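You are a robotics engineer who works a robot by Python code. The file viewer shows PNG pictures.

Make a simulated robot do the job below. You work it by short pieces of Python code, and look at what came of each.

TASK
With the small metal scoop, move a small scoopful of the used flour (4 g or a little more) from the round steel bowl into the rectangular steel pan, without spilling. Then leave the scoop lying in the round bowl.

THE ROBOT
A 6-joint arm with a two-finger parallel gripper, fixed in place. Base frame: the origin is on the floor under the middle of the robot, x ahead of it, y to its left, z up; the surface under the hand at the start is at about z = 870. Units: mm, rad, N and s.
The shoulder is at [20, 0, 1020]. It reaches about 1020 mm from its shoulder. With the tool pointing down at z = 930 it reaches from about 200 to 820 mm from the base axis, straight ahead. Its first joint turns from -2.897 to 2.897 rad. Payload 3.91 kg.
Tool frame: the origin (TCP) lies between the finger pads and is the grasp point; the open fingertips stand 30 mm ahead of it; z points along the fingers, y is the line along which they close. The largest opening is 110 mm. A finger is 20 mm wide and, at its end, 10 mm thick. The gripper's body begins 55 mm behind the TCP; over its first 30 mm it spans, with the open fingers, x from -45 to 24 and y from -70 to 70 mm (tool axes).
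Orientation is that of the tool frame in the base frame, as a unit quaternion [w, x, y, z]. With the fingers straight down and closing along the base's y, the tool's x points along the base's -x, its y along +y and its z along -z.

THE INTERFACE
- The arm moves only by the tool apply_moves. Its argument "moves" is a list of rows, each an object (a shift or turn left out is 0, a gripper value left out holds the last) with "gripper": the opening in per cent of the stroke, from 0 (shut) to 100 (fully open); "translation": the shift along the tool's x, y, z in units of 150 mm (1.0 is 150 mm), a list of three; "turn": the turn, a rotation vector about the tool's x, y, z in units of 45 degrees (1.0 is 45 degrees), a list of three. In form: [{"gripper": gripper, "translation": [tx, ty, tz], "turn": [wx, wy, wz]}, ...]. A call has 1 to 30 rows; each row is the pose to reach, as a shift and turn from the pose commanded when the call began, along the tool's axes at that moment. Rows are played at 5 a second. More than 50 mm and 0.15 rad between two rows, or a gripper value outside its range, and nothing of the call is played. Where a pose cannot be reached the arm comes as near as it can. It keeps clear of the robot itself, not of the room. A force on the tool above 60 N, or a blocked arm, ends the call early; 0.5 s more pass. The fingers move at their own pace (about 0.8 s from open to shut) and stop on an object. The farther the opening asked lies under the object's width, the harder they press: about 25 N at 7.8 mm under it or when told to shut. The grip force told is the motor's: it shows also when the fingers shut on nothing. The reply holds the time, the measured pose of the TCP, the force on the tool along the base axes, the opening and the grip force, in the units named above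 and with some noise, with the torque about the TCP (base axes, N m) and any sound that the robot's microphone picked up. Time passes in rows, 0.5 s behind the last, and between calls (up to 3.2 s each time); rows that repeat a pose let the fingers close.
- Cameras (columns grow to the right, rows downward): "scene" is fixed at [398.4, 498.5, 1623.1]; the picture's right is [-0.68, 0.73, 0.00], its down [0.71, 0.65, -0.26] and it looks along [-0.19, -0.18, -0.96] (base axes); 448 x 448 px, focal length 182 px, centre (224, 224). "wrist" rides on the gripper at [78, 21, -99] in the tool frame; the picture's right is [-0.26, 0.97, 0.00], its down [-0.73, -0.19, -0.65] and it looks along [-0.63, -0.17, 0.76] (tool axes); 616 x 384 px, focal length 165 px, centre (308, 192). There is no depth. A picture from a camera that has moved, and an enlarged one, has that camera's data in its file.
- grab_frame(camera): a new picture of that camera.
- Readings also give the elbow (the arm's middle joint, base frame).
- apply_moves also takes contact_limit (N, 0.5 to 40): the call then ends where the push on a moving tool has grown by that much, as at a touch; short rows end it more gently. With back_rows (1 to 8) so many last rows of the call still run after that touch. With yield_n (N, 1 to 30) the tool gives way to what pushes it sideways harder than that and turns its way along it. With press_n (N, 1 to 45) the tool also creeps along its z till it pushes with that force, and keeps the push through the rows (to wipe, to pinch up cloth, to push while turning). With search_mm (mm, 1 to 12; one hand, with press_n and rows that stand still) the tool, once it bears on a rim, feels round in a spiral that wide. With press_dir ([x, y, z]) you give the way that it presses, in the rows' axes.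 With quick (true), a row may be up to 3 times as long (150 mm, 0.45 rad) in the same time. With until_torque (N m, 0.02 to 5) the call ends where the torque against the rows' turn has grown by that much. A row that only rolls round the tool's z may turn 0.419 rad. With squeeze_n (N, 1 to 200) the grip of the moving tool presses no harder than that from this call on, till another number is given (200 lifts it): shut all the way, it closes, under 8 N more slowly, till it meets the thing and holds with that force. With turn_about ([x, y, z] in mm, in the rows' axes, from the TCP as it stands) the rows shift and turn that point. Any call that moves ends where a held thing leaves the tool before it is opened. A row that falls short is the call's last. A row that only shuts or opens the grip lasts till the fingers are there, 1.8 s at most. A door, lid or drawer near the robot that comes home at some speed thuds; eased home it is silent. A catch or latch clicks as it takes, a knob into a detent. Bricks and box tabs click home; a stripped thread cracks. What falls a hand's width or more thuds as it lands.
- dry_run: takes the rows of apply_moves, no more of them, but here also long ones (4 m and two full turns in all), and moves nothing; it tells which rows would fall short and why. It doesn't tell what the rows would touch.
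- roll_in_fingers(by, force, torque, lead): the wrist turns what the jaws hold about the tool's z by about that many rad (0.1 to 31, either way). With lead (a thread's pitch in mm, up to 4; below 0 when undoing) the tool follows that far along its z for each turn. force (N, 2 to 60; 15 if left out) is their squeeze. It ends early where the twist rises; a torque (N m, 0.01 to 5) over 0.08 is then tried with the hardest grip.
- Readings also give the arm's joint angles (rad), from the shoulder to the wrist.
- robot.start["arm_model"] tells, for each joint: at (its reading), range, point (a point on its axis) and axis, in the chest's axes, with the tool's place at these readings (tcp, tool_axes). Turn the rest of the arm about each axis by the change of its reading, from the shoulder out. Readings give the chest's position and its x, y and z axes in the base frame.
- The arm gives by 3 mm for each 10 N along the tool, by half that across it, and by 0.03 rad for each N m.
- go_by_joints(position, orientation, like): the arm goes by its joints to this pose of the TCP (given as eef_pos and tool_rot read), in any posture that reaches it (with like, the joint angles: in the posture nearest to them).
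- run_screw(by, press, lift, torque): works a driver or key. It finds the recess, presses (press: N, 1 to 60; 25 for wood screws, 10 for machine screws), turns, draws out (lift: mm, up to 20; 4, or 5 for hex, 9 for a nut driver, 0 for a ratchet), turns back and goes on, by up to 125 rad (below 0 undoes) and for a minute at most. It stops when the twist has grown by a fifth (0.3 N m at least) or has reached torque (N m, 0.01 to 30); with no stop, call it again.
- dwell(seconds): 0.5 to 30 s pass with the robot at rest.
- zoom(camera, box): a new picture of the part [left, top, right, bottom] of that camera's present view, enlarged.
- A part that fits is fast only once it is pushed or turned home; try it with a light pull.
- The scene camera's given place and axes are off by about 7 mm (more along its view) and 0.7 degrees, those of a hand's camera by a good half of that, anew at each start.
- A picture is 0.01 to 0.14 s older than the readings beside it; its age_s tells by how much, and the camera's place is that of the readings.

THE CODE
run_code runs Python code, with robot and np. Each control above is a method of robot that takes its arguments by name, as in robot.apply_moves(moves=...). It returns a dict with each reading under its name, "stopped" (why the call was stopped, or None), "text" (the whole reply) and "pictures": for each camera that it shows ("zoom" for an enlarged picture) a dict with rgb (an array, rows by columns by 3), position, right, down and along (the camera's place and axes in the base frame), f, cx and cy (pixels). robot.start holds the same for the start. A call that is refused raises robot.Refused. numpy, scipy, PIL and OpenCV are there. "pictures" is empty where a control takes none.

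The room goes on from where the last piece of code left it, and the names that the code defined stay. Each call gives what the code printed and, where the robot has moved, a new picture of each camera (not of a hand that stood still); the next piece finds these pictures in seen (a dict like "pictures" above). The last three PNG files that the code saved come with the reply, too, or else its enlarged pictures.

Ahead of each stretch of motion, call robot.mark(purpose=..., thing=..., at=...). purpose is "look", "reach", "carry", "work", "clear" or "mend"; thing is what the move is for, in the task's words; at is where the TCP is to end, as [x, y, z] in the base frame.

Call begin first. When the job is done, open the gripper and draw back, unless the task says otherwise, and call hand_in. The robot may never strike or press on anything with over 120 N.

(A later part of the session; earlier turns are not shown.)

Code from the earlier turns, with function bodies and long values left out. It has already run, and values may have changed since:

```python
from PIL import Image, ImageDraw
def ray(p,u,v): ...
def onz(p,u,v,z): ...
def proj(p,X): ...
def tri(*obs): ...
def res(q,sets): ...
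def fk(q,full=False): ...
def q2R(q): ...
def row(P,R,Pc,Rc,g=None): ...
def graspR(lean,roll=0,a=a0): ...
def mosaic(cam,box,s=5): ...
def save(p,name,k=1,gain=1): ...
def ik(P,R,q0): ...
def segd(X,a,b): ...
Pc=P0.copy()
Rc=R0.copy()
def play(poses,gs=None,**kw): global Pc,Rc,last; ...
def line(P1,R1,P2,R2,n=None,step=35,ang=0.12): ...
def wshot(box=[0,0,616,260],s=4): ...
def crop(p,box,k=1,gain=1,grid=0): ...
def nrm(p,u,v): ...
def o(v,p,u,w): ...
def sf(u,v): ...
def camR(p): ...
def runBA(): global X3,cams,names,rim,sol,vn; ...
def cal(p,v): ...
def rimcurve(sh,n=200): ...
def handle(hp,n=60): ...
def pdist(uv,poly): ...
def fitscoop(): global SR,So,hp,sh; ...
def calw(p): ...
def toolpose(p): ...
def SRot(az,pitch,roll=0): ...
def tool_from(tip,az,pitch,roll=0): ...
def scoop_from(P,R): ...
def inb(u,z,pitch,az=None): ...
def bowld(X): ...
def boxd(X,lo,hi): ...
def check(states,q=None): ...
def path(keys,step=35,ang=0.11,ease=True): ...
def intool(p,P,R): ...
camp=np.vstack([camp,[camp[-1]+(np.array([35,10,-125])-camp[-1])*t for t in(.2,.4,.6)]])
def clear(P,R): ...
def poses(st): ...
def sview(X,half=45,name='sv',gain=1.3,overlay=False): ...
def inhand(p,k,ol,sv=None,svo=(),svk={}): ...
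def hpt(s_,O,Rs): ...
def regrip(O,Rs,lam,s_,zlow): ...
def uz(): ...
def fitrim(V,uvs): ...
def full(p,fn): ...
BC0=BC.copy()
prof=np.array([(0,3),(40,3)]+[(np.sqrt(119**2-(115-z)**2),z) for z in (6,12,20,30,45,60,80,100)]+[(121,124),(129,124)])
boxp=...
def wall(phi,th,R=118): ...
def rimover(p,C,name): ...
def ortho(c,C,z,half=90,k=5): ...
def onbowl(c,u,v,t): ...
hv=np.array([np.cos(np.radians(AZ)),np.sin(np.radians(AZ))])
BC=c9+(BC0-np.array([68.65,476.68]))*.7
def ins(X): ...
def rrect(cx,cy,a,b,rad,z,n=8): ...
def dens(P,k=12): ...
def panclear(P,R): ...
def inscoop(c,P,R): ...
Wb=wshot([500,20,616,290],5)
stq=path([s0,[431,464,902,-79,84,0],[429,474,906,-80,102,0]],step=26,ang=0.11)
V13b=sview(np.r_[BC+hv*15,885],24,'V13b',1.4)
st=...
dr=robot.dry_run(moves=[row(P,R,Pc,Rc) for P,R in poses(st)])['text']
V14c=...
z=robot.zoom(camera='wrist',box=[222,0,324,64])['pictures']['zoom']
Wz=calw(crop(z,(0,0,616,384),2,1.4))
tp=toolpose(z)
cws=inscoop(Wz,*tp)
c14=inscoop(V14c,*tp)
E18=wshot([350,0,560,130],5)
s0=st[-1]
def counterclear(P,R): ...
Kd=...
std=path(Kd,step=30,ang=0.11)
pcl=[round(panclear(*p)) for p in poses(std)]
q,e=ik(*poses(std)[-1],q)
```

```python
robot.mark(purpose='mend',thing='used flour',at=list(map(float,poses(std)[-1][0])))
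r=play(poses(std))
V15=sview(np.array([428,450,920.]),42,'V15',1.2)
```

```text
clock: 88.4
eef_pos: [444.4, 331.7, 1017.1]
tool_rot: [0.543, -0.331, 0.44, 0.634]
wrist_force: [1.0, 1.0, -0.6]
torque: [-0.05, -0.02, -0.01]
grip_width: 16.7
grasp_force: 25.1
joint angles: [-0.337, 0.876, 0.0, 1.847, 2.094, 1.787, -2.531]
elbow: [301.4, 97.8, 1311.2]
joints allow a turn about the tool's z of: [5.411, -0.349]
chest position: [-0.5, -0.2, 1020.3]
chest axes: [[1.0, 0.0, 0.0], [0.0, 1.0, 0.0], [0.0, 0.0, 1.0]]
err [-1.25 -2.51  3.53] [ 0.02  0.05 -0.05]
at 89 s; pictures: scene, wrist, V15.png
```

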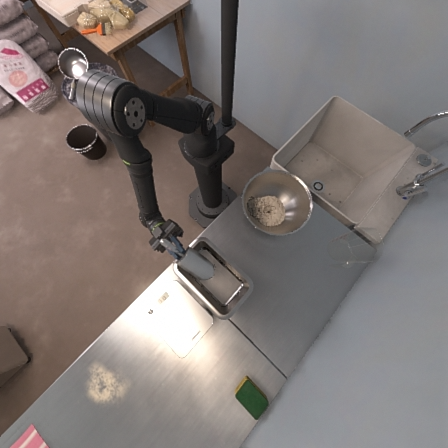

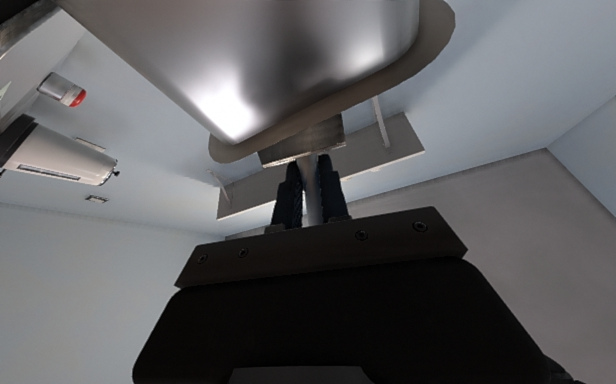

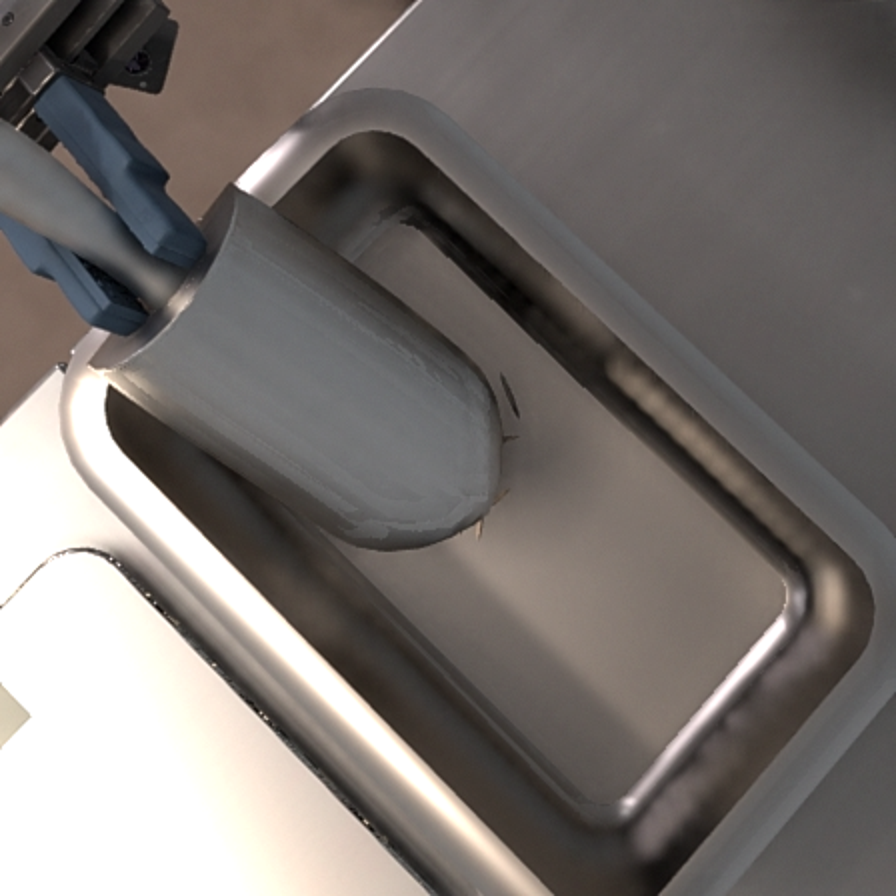

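```python
s0=std[-1]
st=path([s0,[428,484,958,-82,120,0],[425,488,975,-78,85,0],[410,492,995,-68,55,0],[388,495,1010,-58,34,0]],step=38,ang=0.135)
pcl=[round(panclear(*p)) for p in poses(st)];print(pcl,[counterclear(*p) for p in poses(st)][:5])
dr=robot.dry_run(moves=[row(P,R,Pc,Rc) for P,R in poses(st)])['text'];print(dr)
if min(pcl)>=15 and dr.startswith('every'):
    robot.mark(purpose='carry',thing='small metal scoop',at=list(map(float,poses(st)[-1][0])))
    r=play(poses(st))
    V16=sview(np.array([400,480,900.]),55,'V16',1.1)
    V16b=sview(np.array([430,460,875.]),15,'V16b',1.0)
```

```text
[19, 21, 23, 26, 29, 33, 37, 40, 45, 47, 48, 49, 50, 50, 50, 50, 50] [27, 44, 72, 102, 131]
every row is in reach
clock: 92.3
eef_pos: [327.2, 588.2, 1123.6]
tool_rot: [-0.099, 0.832, -0.545, 0.01]
wrist_force: [0.3, -0.3, -0.8]
torque: [0.02, 0.07, 0.06]
grip_width: 16.8
grasp_force: 24.8
joint angles: [-1.103, 0.637, 0.0, 0.986, -0.042, 1.323, -0.873]
elbow: [121.0, 198.6, 1374.5]
joints allow a turn about the tool's z of: [3.84, -2.094]
chest position: [-0.4, -0.2, 1020.3]
chest axes: [[1.0, 0.0, -0.0001], [0.0, 1.0, 0.0], [0.0001, 0.0, 1.0]]
err [ 0.25  0.28 -0.08] [ 0.28 -0.02 -0.29]
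at 93 s; pictures: scene, wrist, V16.png, V16b.png
```

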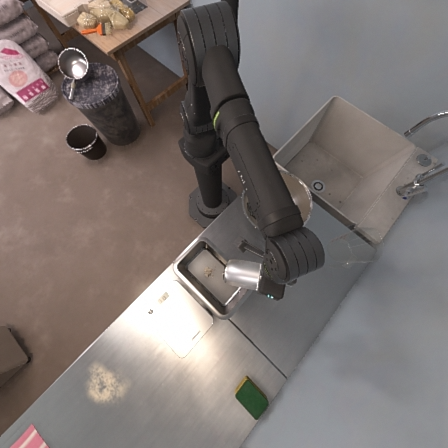

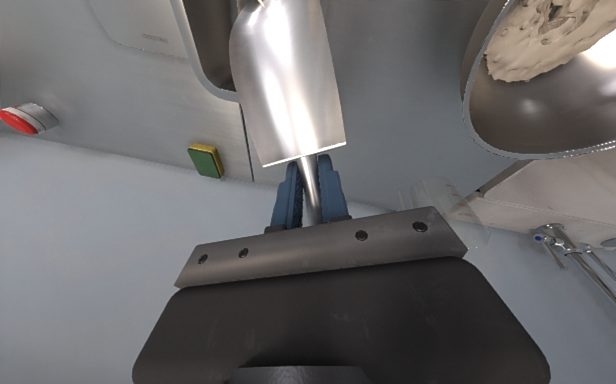

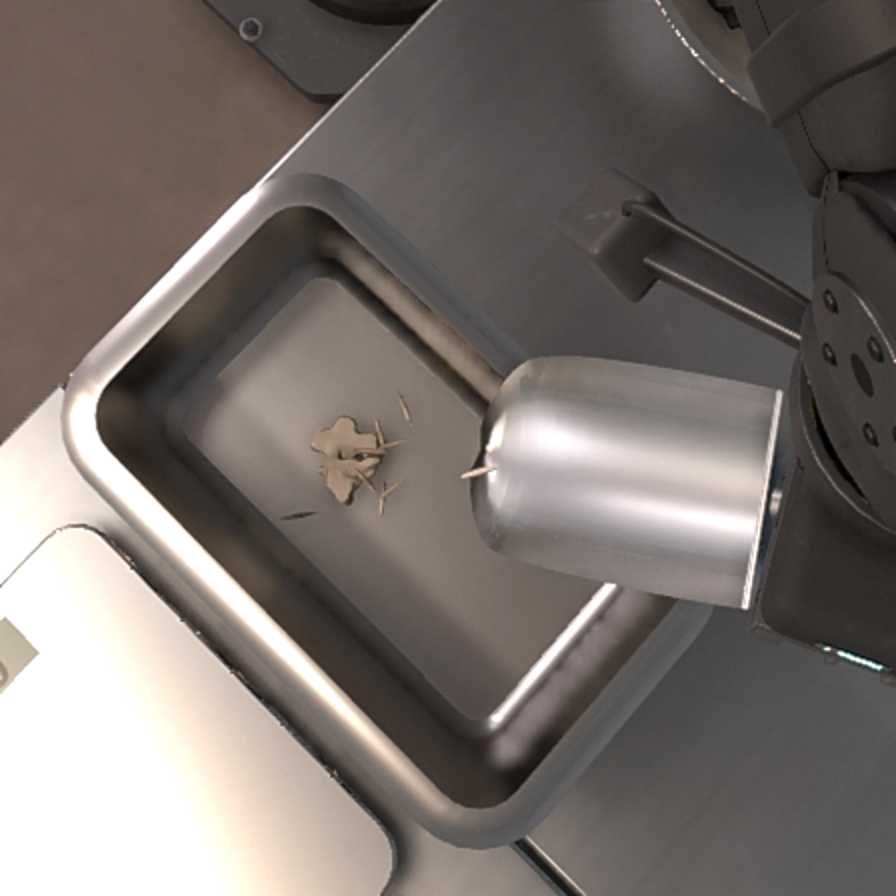

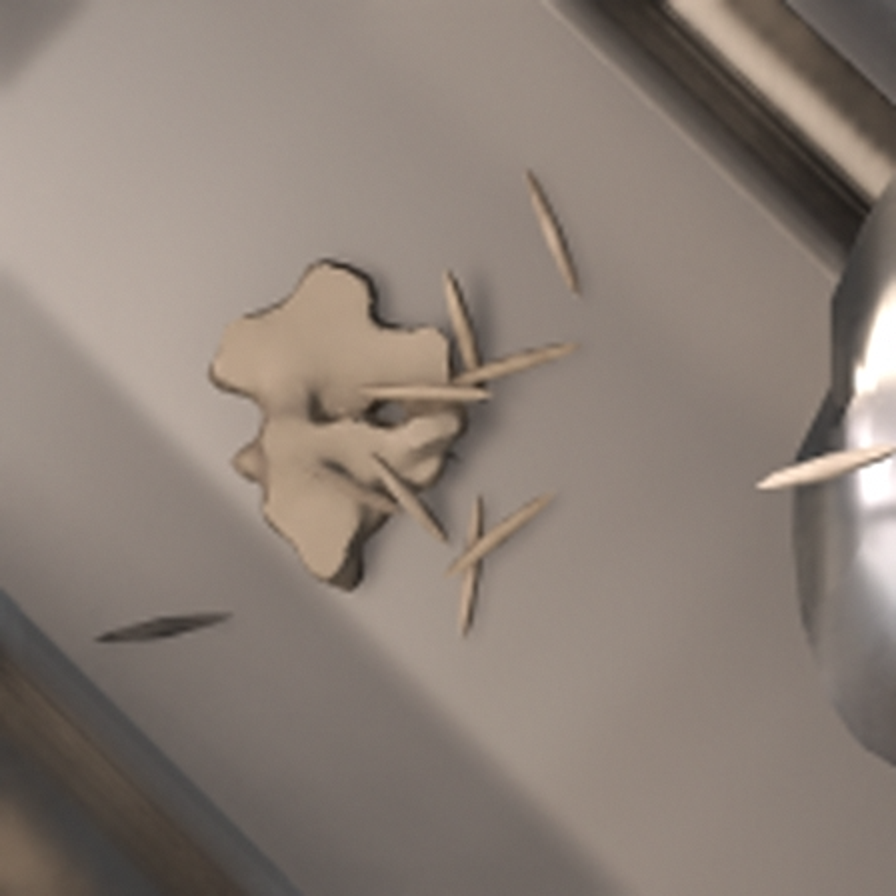

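```python
AZ=-56;hv=np.array([np.cos(np.radians(AZ)),np.sin(np.radians(AZ))]);lv=np.array([-hv[1],hv[0]])
im=Image.fromarray(V13b['rgb']);d=ImageDraw.Draw(im)
for u_ in range(-60,111,10):
    for l_ in (-25,0,25):
        rr=np.hypot(u_,l_)
        if rr<118:
            a,b=proj(V13b,np.r_[BC+hv*u_+lv*l_,max(872,985-np.sqrt(120**2-rr**2))+6]);d.ellipse([a-2,b-2,a+2,b+2],fill='red' if l_ else 'blue');d.text((a,b),f'{u_}',fill='blue') if l_==0 else None
im.save('grid.png')
c=calw(Wb);im=Image.fromarray(np.clip(c['rgb']*1.6,0,255).astype(np.uint8));d=ImageDraw.Draw(im)
for rr,zz in prof[2:]:
    X=np.array([[BC[0]+rr*np.cos(t),BC[1]+rr*np.sin(t),870+zz] for t in np.linspace(-2.2,1.0,120)])
    d.line([tuple(x) for x in proj(c,X)],fill='yellow')
im.save('sil.png')
s0=st[-1]
Kr=[s0,[290,478,1030,-56,40,0],[170,455,1025,-56,55,0],inb(32,110,70),inb(28,35,77)]
str_=path(Kr,step=40,ang=0.12);q=check(str_[::2])
Kb=[str_[-1],inb(30,12,77),inb(41,6,76),wall(27,70,117),wall(37,60,116.5),wall(47,50,116),wall(57,40,116),wall(66,30,116)]
stb=path(Kb,step=9,ang=0.06);q=check(stb[::2],q)
```

```text
[ 376  493 1014  -58   34    0] q [-1.12  0.61  1.01 -0.04  1.32 -0.87] d 13 0.01 box 186 wrist 289 cam 233 fing 160 hand 169 heel 143 lip 146 pan 42
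[ 314  482 1028  -56   38    0] q [-1.17  0.49  1.15  0.01  1.28 -0.84] d 66 0.07 box 195 wrist 296 cam 230 fing 136 hand 142 heel 107 lip 100 pan 64
[ 236  468 1029  -56   46    0] q [-1.24  0.32  1.35  0.11  1.16 -0.79] d 76 0.13 box 211 wrist 301 cam 226 fing 135 hand 131 heel 85 lip 45 pan 111
[ 158  453 1023  -56   57    0] q [-1.28  0.15  1.57  0.27  1.   -0.81] d 74 0.20 box 218 wrist 297 cam 214 fing 153 hand 150 heel 97 lip 41 pan 174
[ 94 440 984 -56  69   0] q [-1.29  0.01  1.85  0.55  0.75 -0.98] d 68 0.22 box 171 wrist 242 cam 157 fing 154 hand 158 heel 95 lip 68 pan 220
[ 91 442 918 -56  76   0] q [-1.21  0.05  2.03  0.97  0.6  -1.44] d 66 0.12 box 101 wrist 165 cam 82 fing 111 hand 110 heel 63 lip 45 pan 212
[ 91 443 902 -56  77   0] q [-1.2   0.08  2.06  1.07  0.58 -1.55] d 287 0.75 box 85 wrist 149 cam 66 fing 103 hand 103 heel 61 lip 29 pan 212
[ 91 442 888 -56  77   0] q [-1.2   0.11  2.08  1.13  0.56 -1.63] d 15 0.00 box 71 wrist 135 cam 53 fing 95 hand 98 heel 57 lip 15 pan 212
[ 97 433 876 -56  76   0] q [-1.18  0.12  2.1   1.15  0.56 -1.67] d 14 0.01 box 59 wrist 127 cam 50 fing 84 hand 87 heel 45 lip 3 pan 206
[105 422 881 -56  70   0] q [-1.23  0.11  2.05  0.86  0.55 -1.39] d 5 0.11 box 67 wrist 140 cam 61 fing 87 hand 88 heel 44 lip 2 pan 202
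[111 413 888 -56  63   0] q [-1.29  0.12  1.99  0.57  0.58 -1.09] d 7 0.12 box 76 wrist 155 cam 74 fing 93 hand 92 heel 44 lip 2 pan 199
[117 404 896 -56  57   0] q [-1.35  0.14  1.93  0.32  0.65 -0.85] d 8 0.12 box 84 wrist 169 cam 88 fing 97 hand 96 heel 44 lip 2 pan 196
[123 396 906 -56  50   0] q [-1.4   0.17  1.86  0.14  0.74 -0.68] d 7 0.12 box 91 wrist 182 cam 101 fing 99 hand 100 heel 45 lip 3 pan 193
[127 389 916 -56  43   0] q [-1.45  0.21  1.8   0.01  0.85 -0.56] d 7 0.12 box 96 wrist 194 cam 114 fing 99 hand 104 heel 46 lip 3 pan 190
[131 383 927 -56  37   0] q [-1.5   0.25  1.73 -0.1   0.96 -0.47] d 8 0.12 box 99 wrist 202 cam 124 fing 97 hand 94 heel 48 lip 3 pan 188
[134 379 936 -56  31   0] q [-1.53  0.3   1.67 -0.16  1.05 -0.42] d 7 0.10 box 99 wrist 202 cam 132 fing 94 hand 84 heel 50 lip 3 pan 187
at 93 s; pictures: grid.png, sil.png
```

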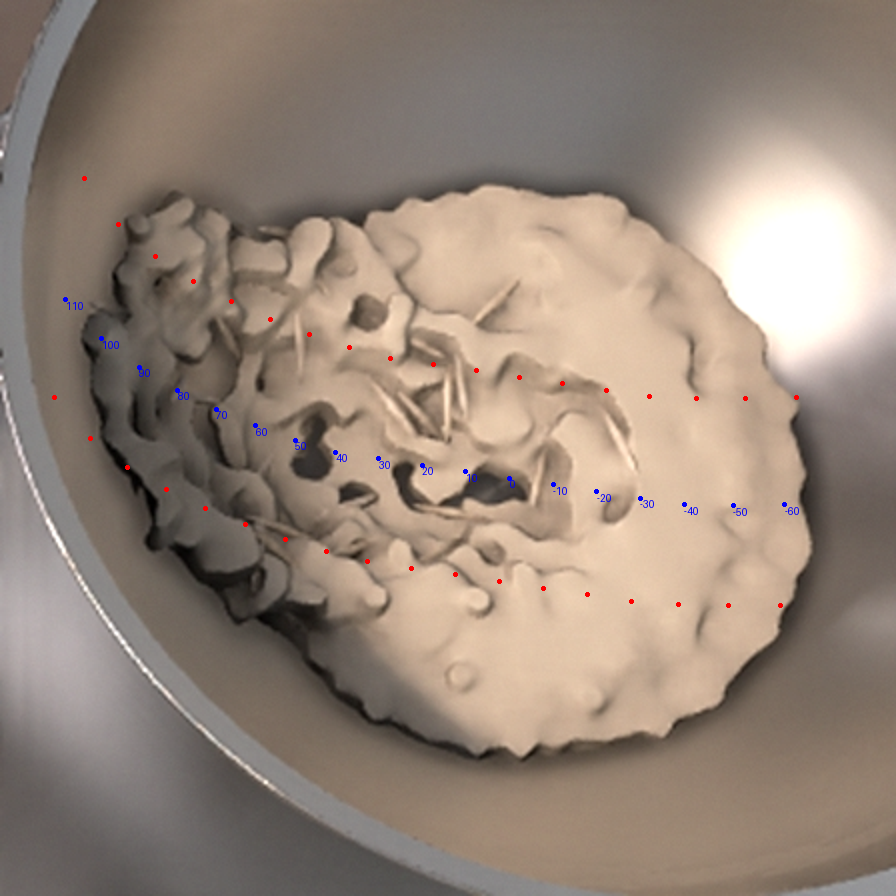

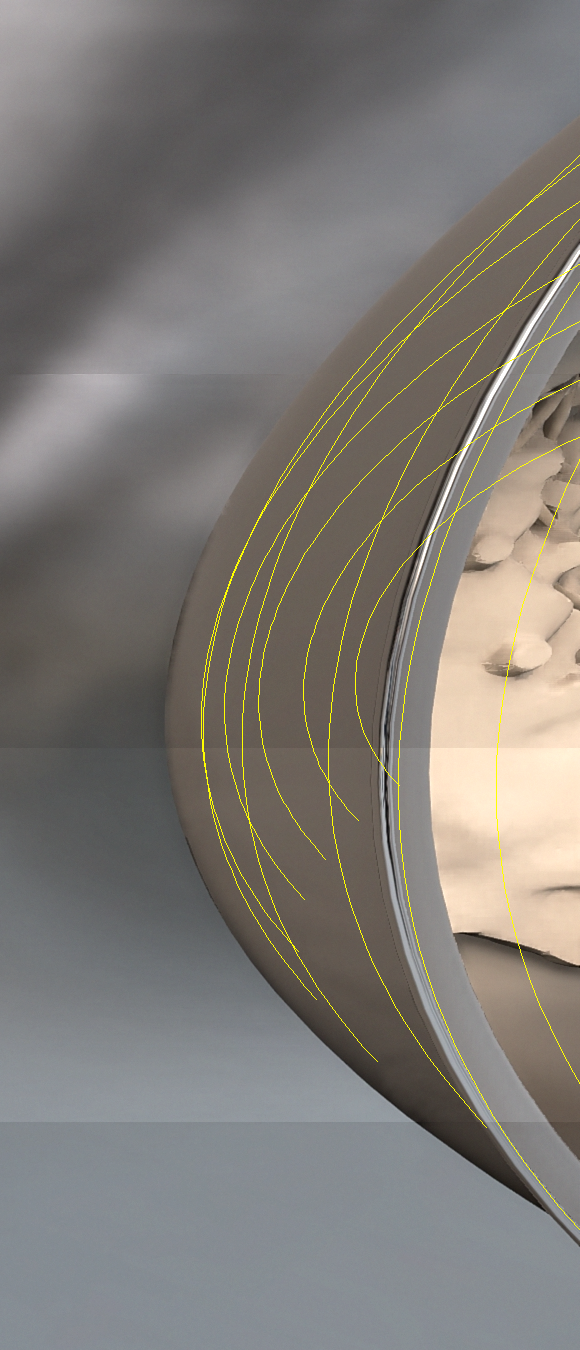

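```python
AZ=-40;hv=np.array([np.cos(np.radians(AZ)),np.sin(np.radians(AZ))]);lv=np.array([-hv[1],hv[0]])
Kr=[s0,[290,482,1030,-53,40,0],[170,464,1025,-45,55,0],inb(22,110,70),inb(16,35,77)]
str_=path(Kr,step=40,ang=0.12)
Kb=[str_[-1],inb(18,13,77),inb(30,5.5,77),inb(42,5,76),wall(27,70,119),wall(37,60,119),wall(47,50,118.5),wall(57,40,118.5),wall(66,30,118.5)]
stb=path(Kb,step=9,ang=0.06)
ok=True
for s_ in(str_,stb):
    cl={k:round(min(clear(*p)[k] for p in poses(s_))) for k in('box','cam','heel','lip','fing','hand')};print(len(s_),cl,round(min(panclear(*p) for p in poses(s_))));ok&=cl['cam']>15
if ok:
    robot.mark(purpose='carry',thing='small metal scoop',at=list(map(float,poses(str_)[-1][0])))
    r=play(poses(str_))
    if not r['stopped']:
        robot.mark(purpose='work',thing='used flour',at=list(map(float,poses(stb)[-1][0])))
        r=play(poses(stb),contact_limit=6);uz()
    E19=wshot([180,0,400,180],5);save(E19,'E19',1,1.3)
    V17=sview(np.r_[BC0,900],42,'V17',overlay=True)
    V17b=sview(stb[-1][:3]-np.r_[hv*15,0],16,'V17b',1.5)
```

```text
13 {'box': 90, 'cam': 65, 'heel': 70, 'lip': 32, 'fing': 109, 'hand': 116} 50
21 {'box': 58, 'cam': 42, 'heel': 42, 'lip': 0, 'fing': 82, 'hand': 82} 173
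clock: 95.6
eef_pos: [81.3, 455.7, 1063.5]
tool_rot: [-0.191, 0.821, -0.404, -0.356]
wrist_force: [0.1, 0.8, -1.0]
torque: [-0.03, -0.03, -0.01]
grip_width: 16.6
grasp_force: 24.8
joint angles: [-1.148, 0.169, 0.0, 1.962, 1.042, 0.833, -1.749]
elbow: [38.1, 36.9, 1441.2]
joints allow a turn about the tool's z of: [4.712, -1.222]
chest position: [-0.5, -0.2, 1020.3]
chest axes: [[1.0, 0.0, 0.0], [0.0, 1.0, 0.0], [0.0, 0.0, 1.0]]
err [-1.54 -0.86 -0.45] [0.08 0.11 0.01]
clock: 101.0
eef_pos: [64.2, 470.8, 1042.6]
tool_rot: [-0.089, 0.91, -0.404, 0.028]
wrist_force: [-0.4, -0.7, -1.6]
torque: [0.05, 0.05, -0.04]
grip_width: 16.6
grasp_force: 25.1
joint angles: [-1.525, 0.284, 0.0, 1.698, -0.138, 1.019, -0.716]
elbow: [24.2, 87.7, 1433.5]
joints allow a turn about the tool's z of: [3.665, -2.269]
chest position: [-0.5, -0.3, 1020.3]
chest axes: [[1.0, 0.0, 0.0], [0.0, 1.0, 0.0001], [0.0, -0.0001, 1.0]]
err [-1.17 -0.41  0.15] [ 0.17  0.06 -0.09]
u,z,pitch 107.8 66.6 30.2 [157.58 397.03 936.6  -40.1   30.17   0.02]
at 101 s; pictures: scene, wrist, E19.png, V17.png, V17b.png
```

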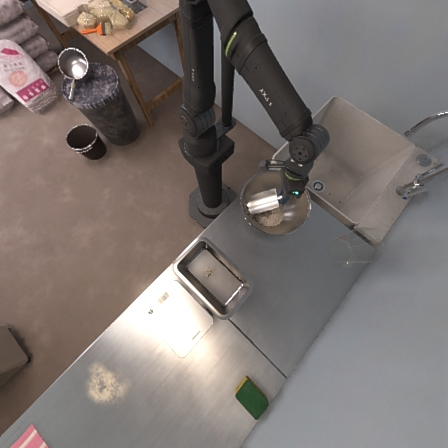

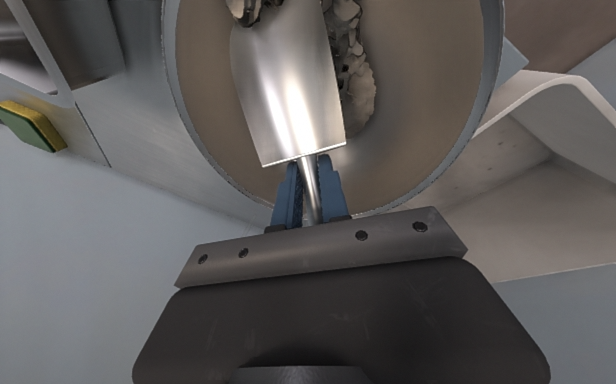

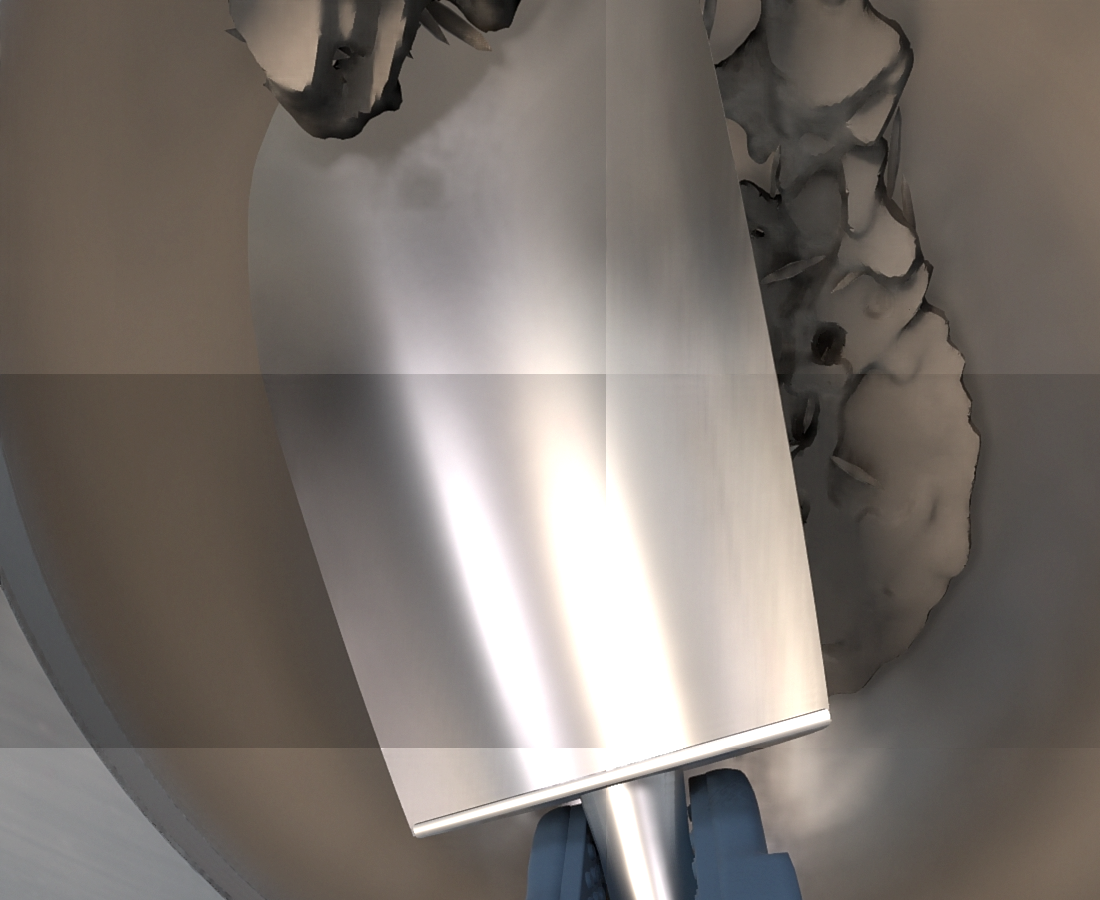

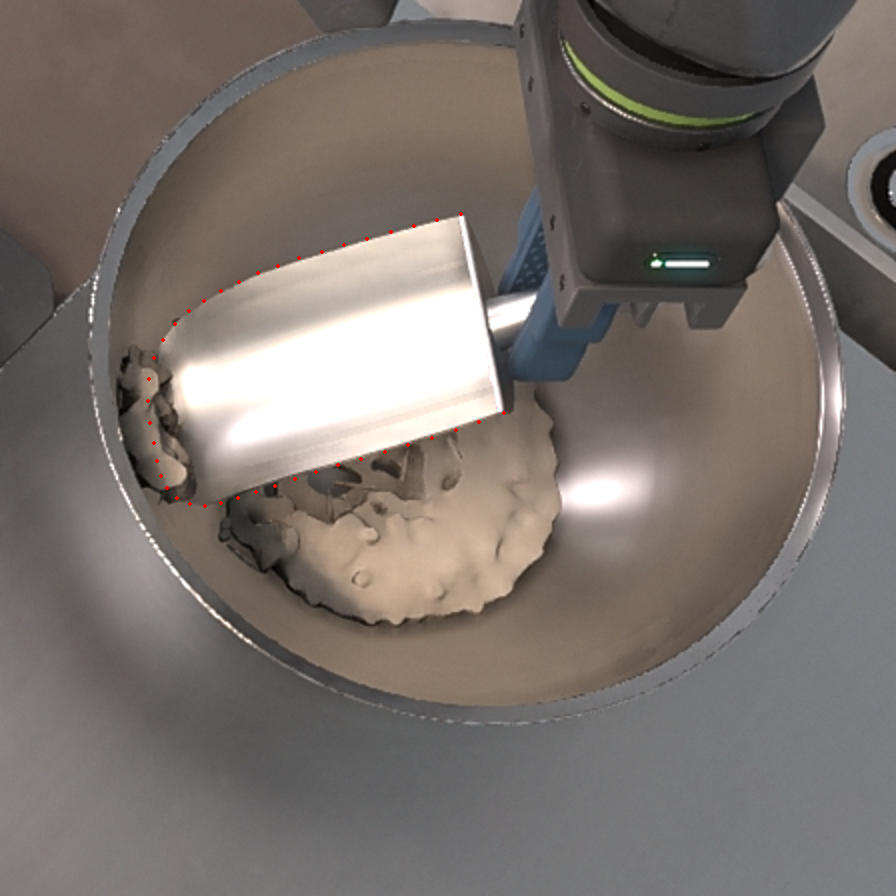

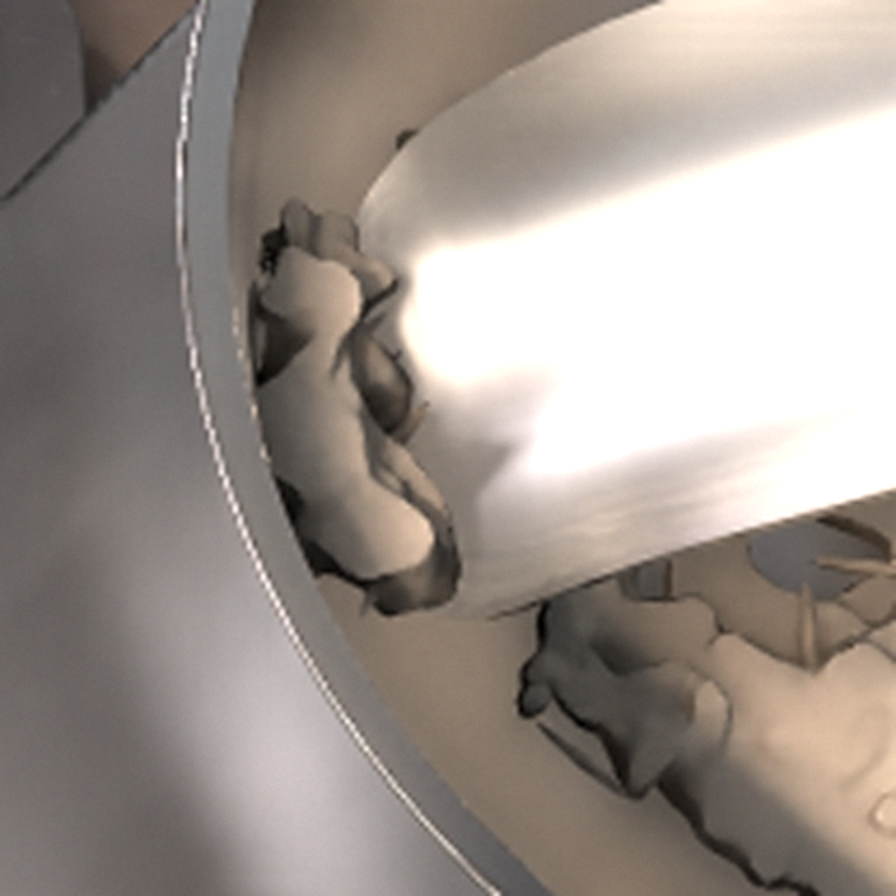

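```python
c17,e17=fitrim(V17,[(440,18),(290,48),(150,160),(87,330),(122,490),(235,635),(375,707),(500,724),(655,694),(795,580)]);print(c17,e17)
BC=c17+(BC0-np.array([68.65,476.68]))*.5;print(BC,BC-BC0)
s0=scoop_from(Pc,Rc)
K=[s0,inb(105,76,19),inb(101,92,8),inb(90,120,-1),inb(76,155,-10,-43),inb(70,186,-17,-47)]
st=path(K,step=14,ang=0.07);cl={k:round(min(clear(*p)[k] for p in poses(st))) for k in('box','heel','lip','fing','hand')};print(len(st),cl)
_=check(st[-1:])
if min(cl['hand'],cl['fing'],cl['box'])>=8:
    robot.mark(purpose='carry',thing='used flour',at=list(map(float,poses(st)[-1][0])))
    r=play(poses(st));uz()
    E20=wshot([180,0,400,180],5);save(E20,'E20',1,1.3)
    V18=sview(np.r_[BC0,950]+[20,-20,0],48,'V18',overlay=True)
    V18b=sview(st[-1][:3]-np.r_[hv*20,0],16,'V18b',1.0)
```

```text
[ 80.63 462.73] 1.877312300220467
[ 80.08 463.41] [ 12.53 -14.62]
15 {'box': 44, 'heel': 53, 'lip': 5, 'fing': 40, 'hand': 7}
[ 134  418 1056  -47  -17    0] q [-1.77  0.75  1.18 -0.59  1.82 -0.46] d 74 0.83 box 58 wrist 152 cam 159 fing 44 hand 16 heel 62 lip 69 pan 220
at 101 s; pictures: none, as the robot has not moved
```

```python
K=[s0,inb(105,76,19),inb(102,95,8),inb(93,127,-1),inb(80,162,-10,-43),inb(72,192,-17,-47)]
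st=path(K,step=14,ang=0.07);cl={k:round(min(clear(*p)[k] for p in poses(st))) for k in('box','heel','lip','fing','hand')};print(len(st),cl)
if min(cl['hand'],cl['fing'],cl['box'])>=8:
    robot.mark(purpose='carry',thing='used flour',at=list(map(float,poses(st)[-1][0])))
    r=play(poses(st));uz()
    E20=wshot([180,0,400,180],5);save(E20,'E20',1,1.3)
    V18=sview(np.r_[BC0,950]+[20,-20,0],48,'V18',overlay=True)
    V18b=sview(st[-1][:3]-np.r_[hv*20,0],16,'V18b',1.0)
```

```text
15 {'box': 49, 'heel': 53, 'lip': 5, 'fing': 46, 'hand': 15}
clock: 104.6
eef_pos: [25.0, 530.5, 1046.2]
tool_rot: [0.056, 0.828, -0.386, 0.403]
wrist_force: [0.0, -0.2, -2.3]
torque: [0.01, 0.0, 0.02]
grip_width: 16.6
grasp_force: 25.4
joint angles: [-1.768, 0.742, 0.0, 1.185, -0.585, 1.829, -0.469]
elbow: [-32.3, 259.3, 1350.8]
joints allow a turn about the tool's z of: [3.316, -2.443]
chest position: [-0.5, -0.1, 1020.3]
chest axes: [[1.0, 0.0, 0.0], [0.0, 1.0, -0.0001], [0.0, 0.0001, 1.0]]
err [-0.42 -0.67 -0.96] [-0.06  0.37  0.04]
u,z,pitch 72.7 189.5 -16.8 [ 135.44  416.32 1059.48  -46.85  -16.84   -0.24]
at 105 s; pictures: scene, wrist, E20.png, V18.png, V18b.png
```

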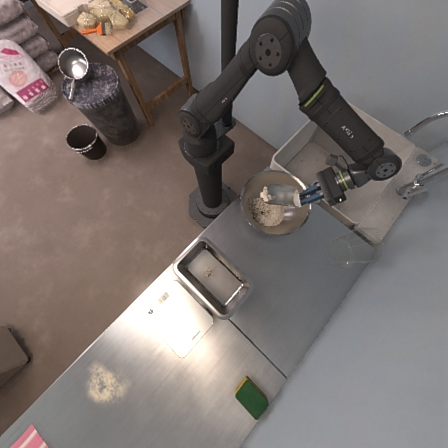

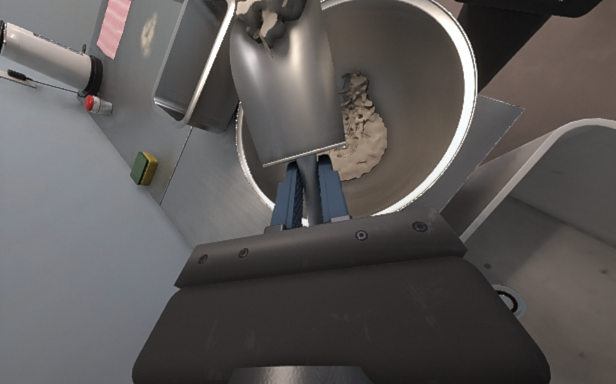

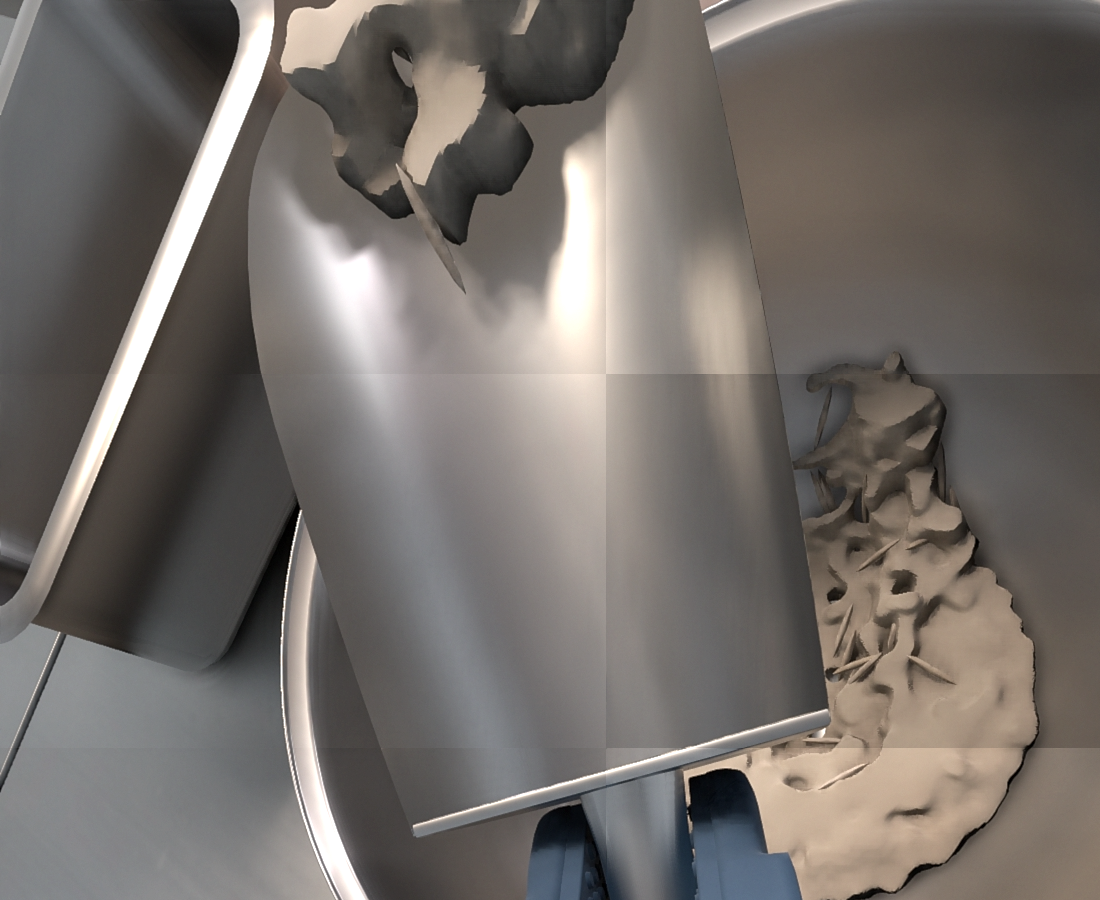

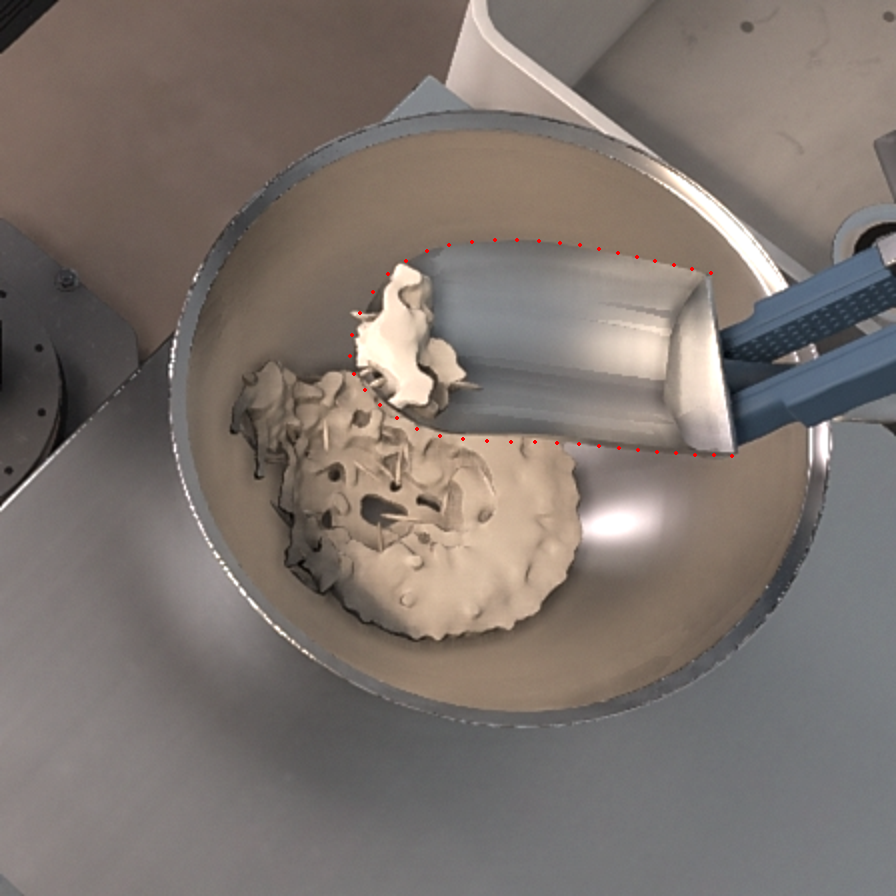

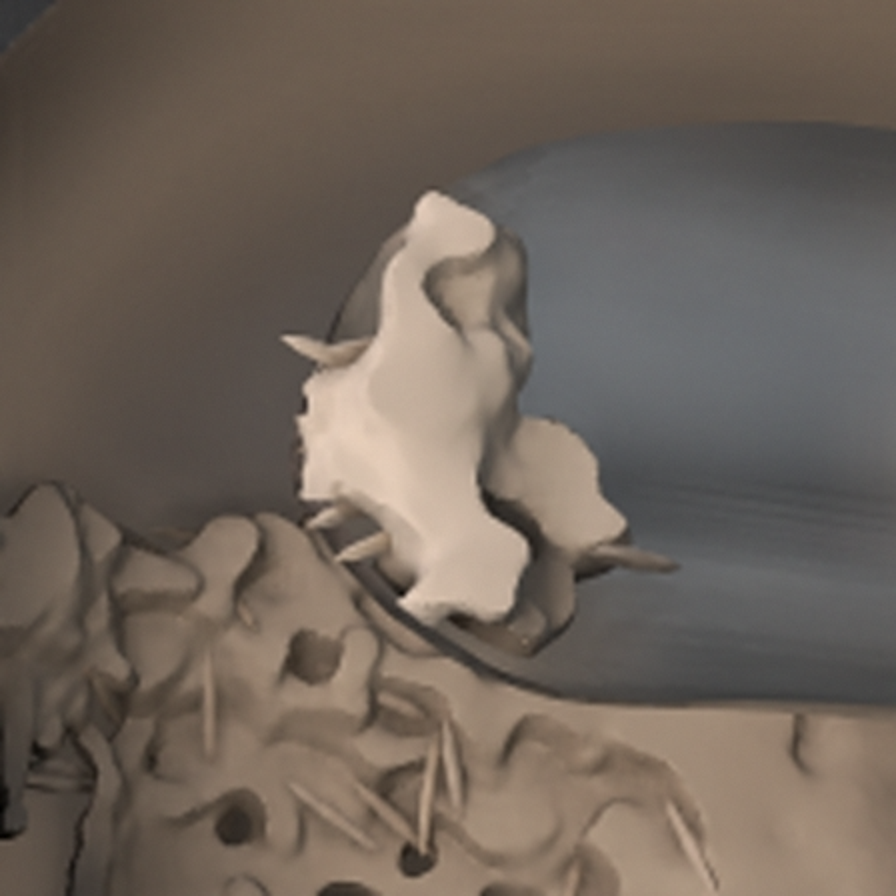

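```python
tp20=toolpose(E20)
s0=st[-1]
Kc=[s0,[280,440,1060,-50,-17,0],[400,456,1046,-55,-14,0],[432,461,1020,-60,-5,0]]
stc=path(Kc,step=24,ang=0.06)
cl={k:round(min(clear(*p)[k] for p in poses(stc))) for k in('box','heel','lip','fing','hand')};pc=round(min(panclear(*p) for p in poses(stc)));print(cl,pc)
if min(cl.values())>12 and pc>15:
    robot.mark(purpose='carry',thing='used flour',at=list(map(float,poses(stc)[-1][0])))
    r=play(poses(stc))
    V19=sview(np.array([280,450,900.]),70,'V19',1.2)
    V19b=sview(stc[-1][:3]+[-9,18,0],15,'V19b',1.1)
    tp19=toolpose(robot.grab_frame(camera='wrist')['pictures']['wrist'])
```

```text
{'box': 53, 'heel': 26, 'lip': 58, 'fing': 20, 'hand': 20} 38
clock: 109.2
eef_pos: [350.0, 598.9, 1036.9]
tool_rot: [0.055, 0.803, -0.507, 0.31]
wrist_force: [-0.2, 1.1, -2.0]
torque: [0.06, 0.05, -0.02]
grip_width: 16.6
grasp_force: 25.0
joint angles: [-1.232, 0.965, 0.0, 0.735, -0.588, 1.696, -0.782]
elbow: [128.2, 309.5, 1284.5]
joints allow a turn about the tool's z of: [3.665, -2.094]
chest position: [-0.4, -0.2, 1020.3]
chest axes: [[1.0, 0.0, -0.0001], [0.0, 1.0, 0.0], [0.0001, 0.0, 1.0]]
err [-0.84  2.4  -1.5 ] [-0.01  0.11 -0.15]
at 109 s; pictures: scene, wrist, V19.png, V19b.png
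```

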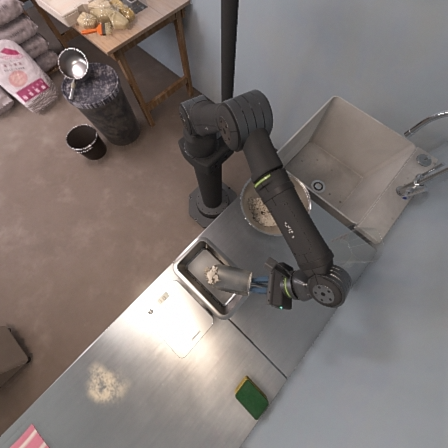

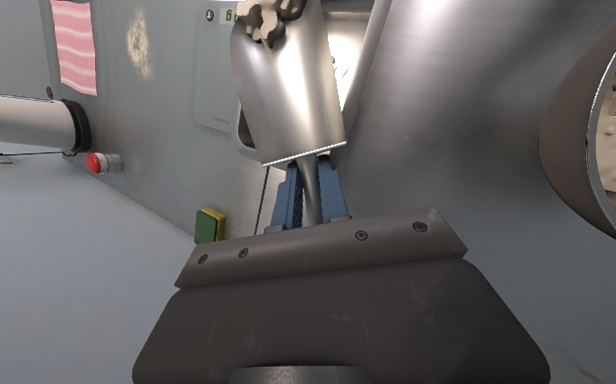

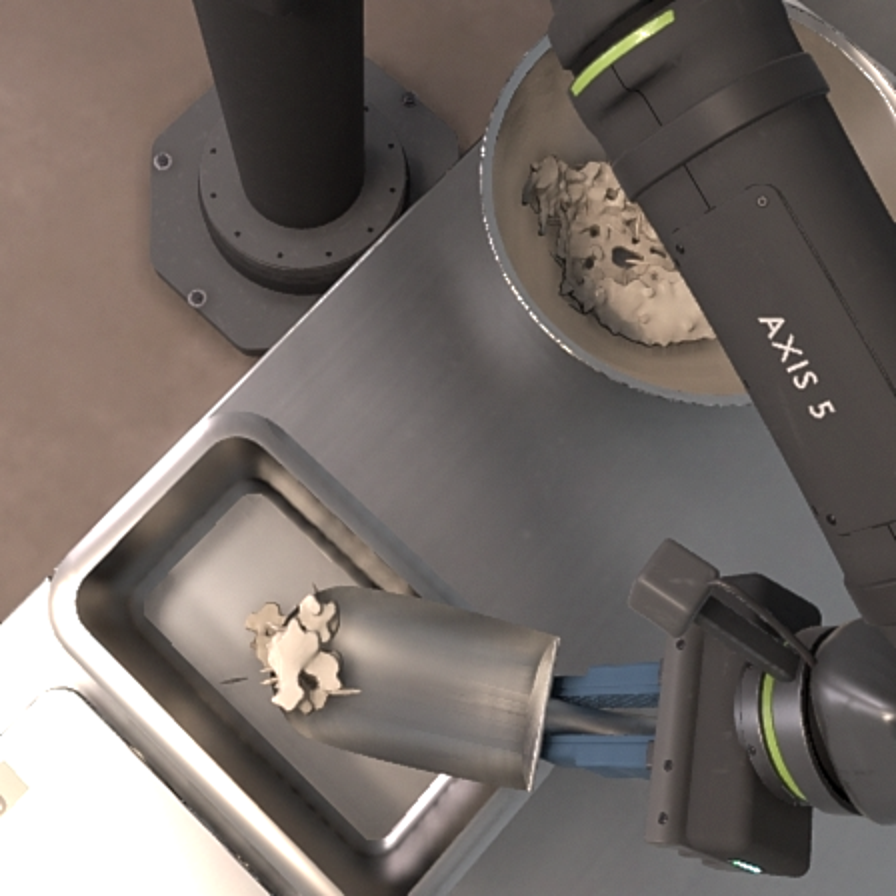

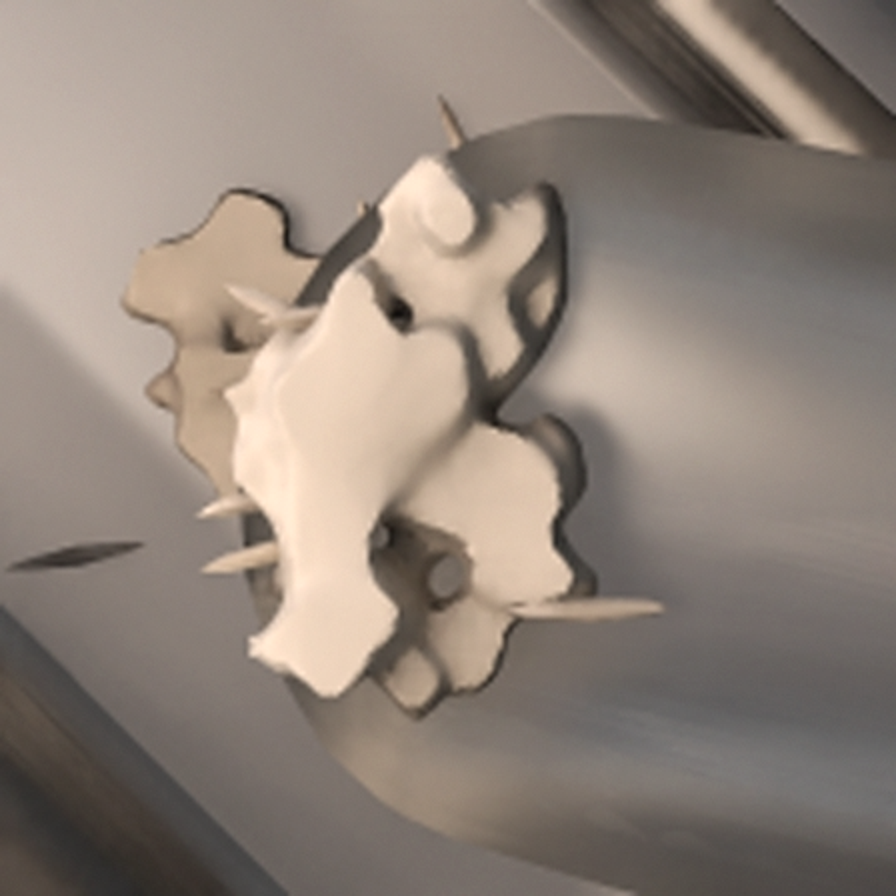

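```python
s0=stc[-1]
stp=path([s0,[434,470,980,-70,20,0],[431,490,945,-78,50,0],[429,506,928,-82,85,0],[428,503,936,-82,121,0]],step=24,ang=0.105)
stu=path([stp[-1],[427,500,962,-80,92,0],[412,480,992,-69,58,0],[390,440,1010,-58,36,0]],step=38,ang=0.135)
pc=[round(panclear(*p)) for p in poses(np.vstack([stp,stu]))];print(len(stp),pc,min(counterclear(*p) for p in poses(stp)))
dr=robot.dry_run(moves=[row(P,R,Pc,Rc) for P,R in poses(stp)])['text'];print(dr)
if min(pc)>=15 and dr.startswith('every'):
    robot.mark(purpose='work',thing='used flour',at=list(map(float,poses(stp)[-1][0])))
    r=play(poses(stp))
    V20=sview(np.array([428,470,920.]),42,'V20',1.2)
    E21=wshot([180,0,400,180],5);save(E21,'E21',0.7,1.3)
```

```text
24 [39, 42, 47, 50, 50, 45, 40, 37, 34, 32, 31, 30, 29, 28, 27, 26, 26, 26, 24, 24, 24, 22, 22, 22, 22, 25, 27, 31, 35, 41, 45, 46, 48, 49, 50, 51, 51, 51] 78
every row is in reach
clock: 114.6
eef_pos: [442.2, 393.9, 1051.7]
tool_rot: [0.477, -0.451, 0.542, 0.525]
wrist_force: [0.9, -0.2, -1.8]
torque: [-0.04, 0.01, 0.04]
grip_width: 16.6
grasp_force: 25.3
joint angles: [-0.431, 0.627, 0.0, 1.824, 1.953, 1.278, -2.368]
elbow: [222.4, 91.6, 1379.0]
joints allow a turn about the tool's z of: [5.236, -0.524]
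chest position: [-0.5, -0.2, 1020.3]
chest axes: [[1.0, 0.0, 0.0], [0.0, 1.0, 0.0], [0.0, 0.0, 1.0]]
err [ 1.72 -2.09 -1.25] [-0.24  0.07  0.12]
at 115 s; pictures: scene, wrist, V20.png, E21.png
```

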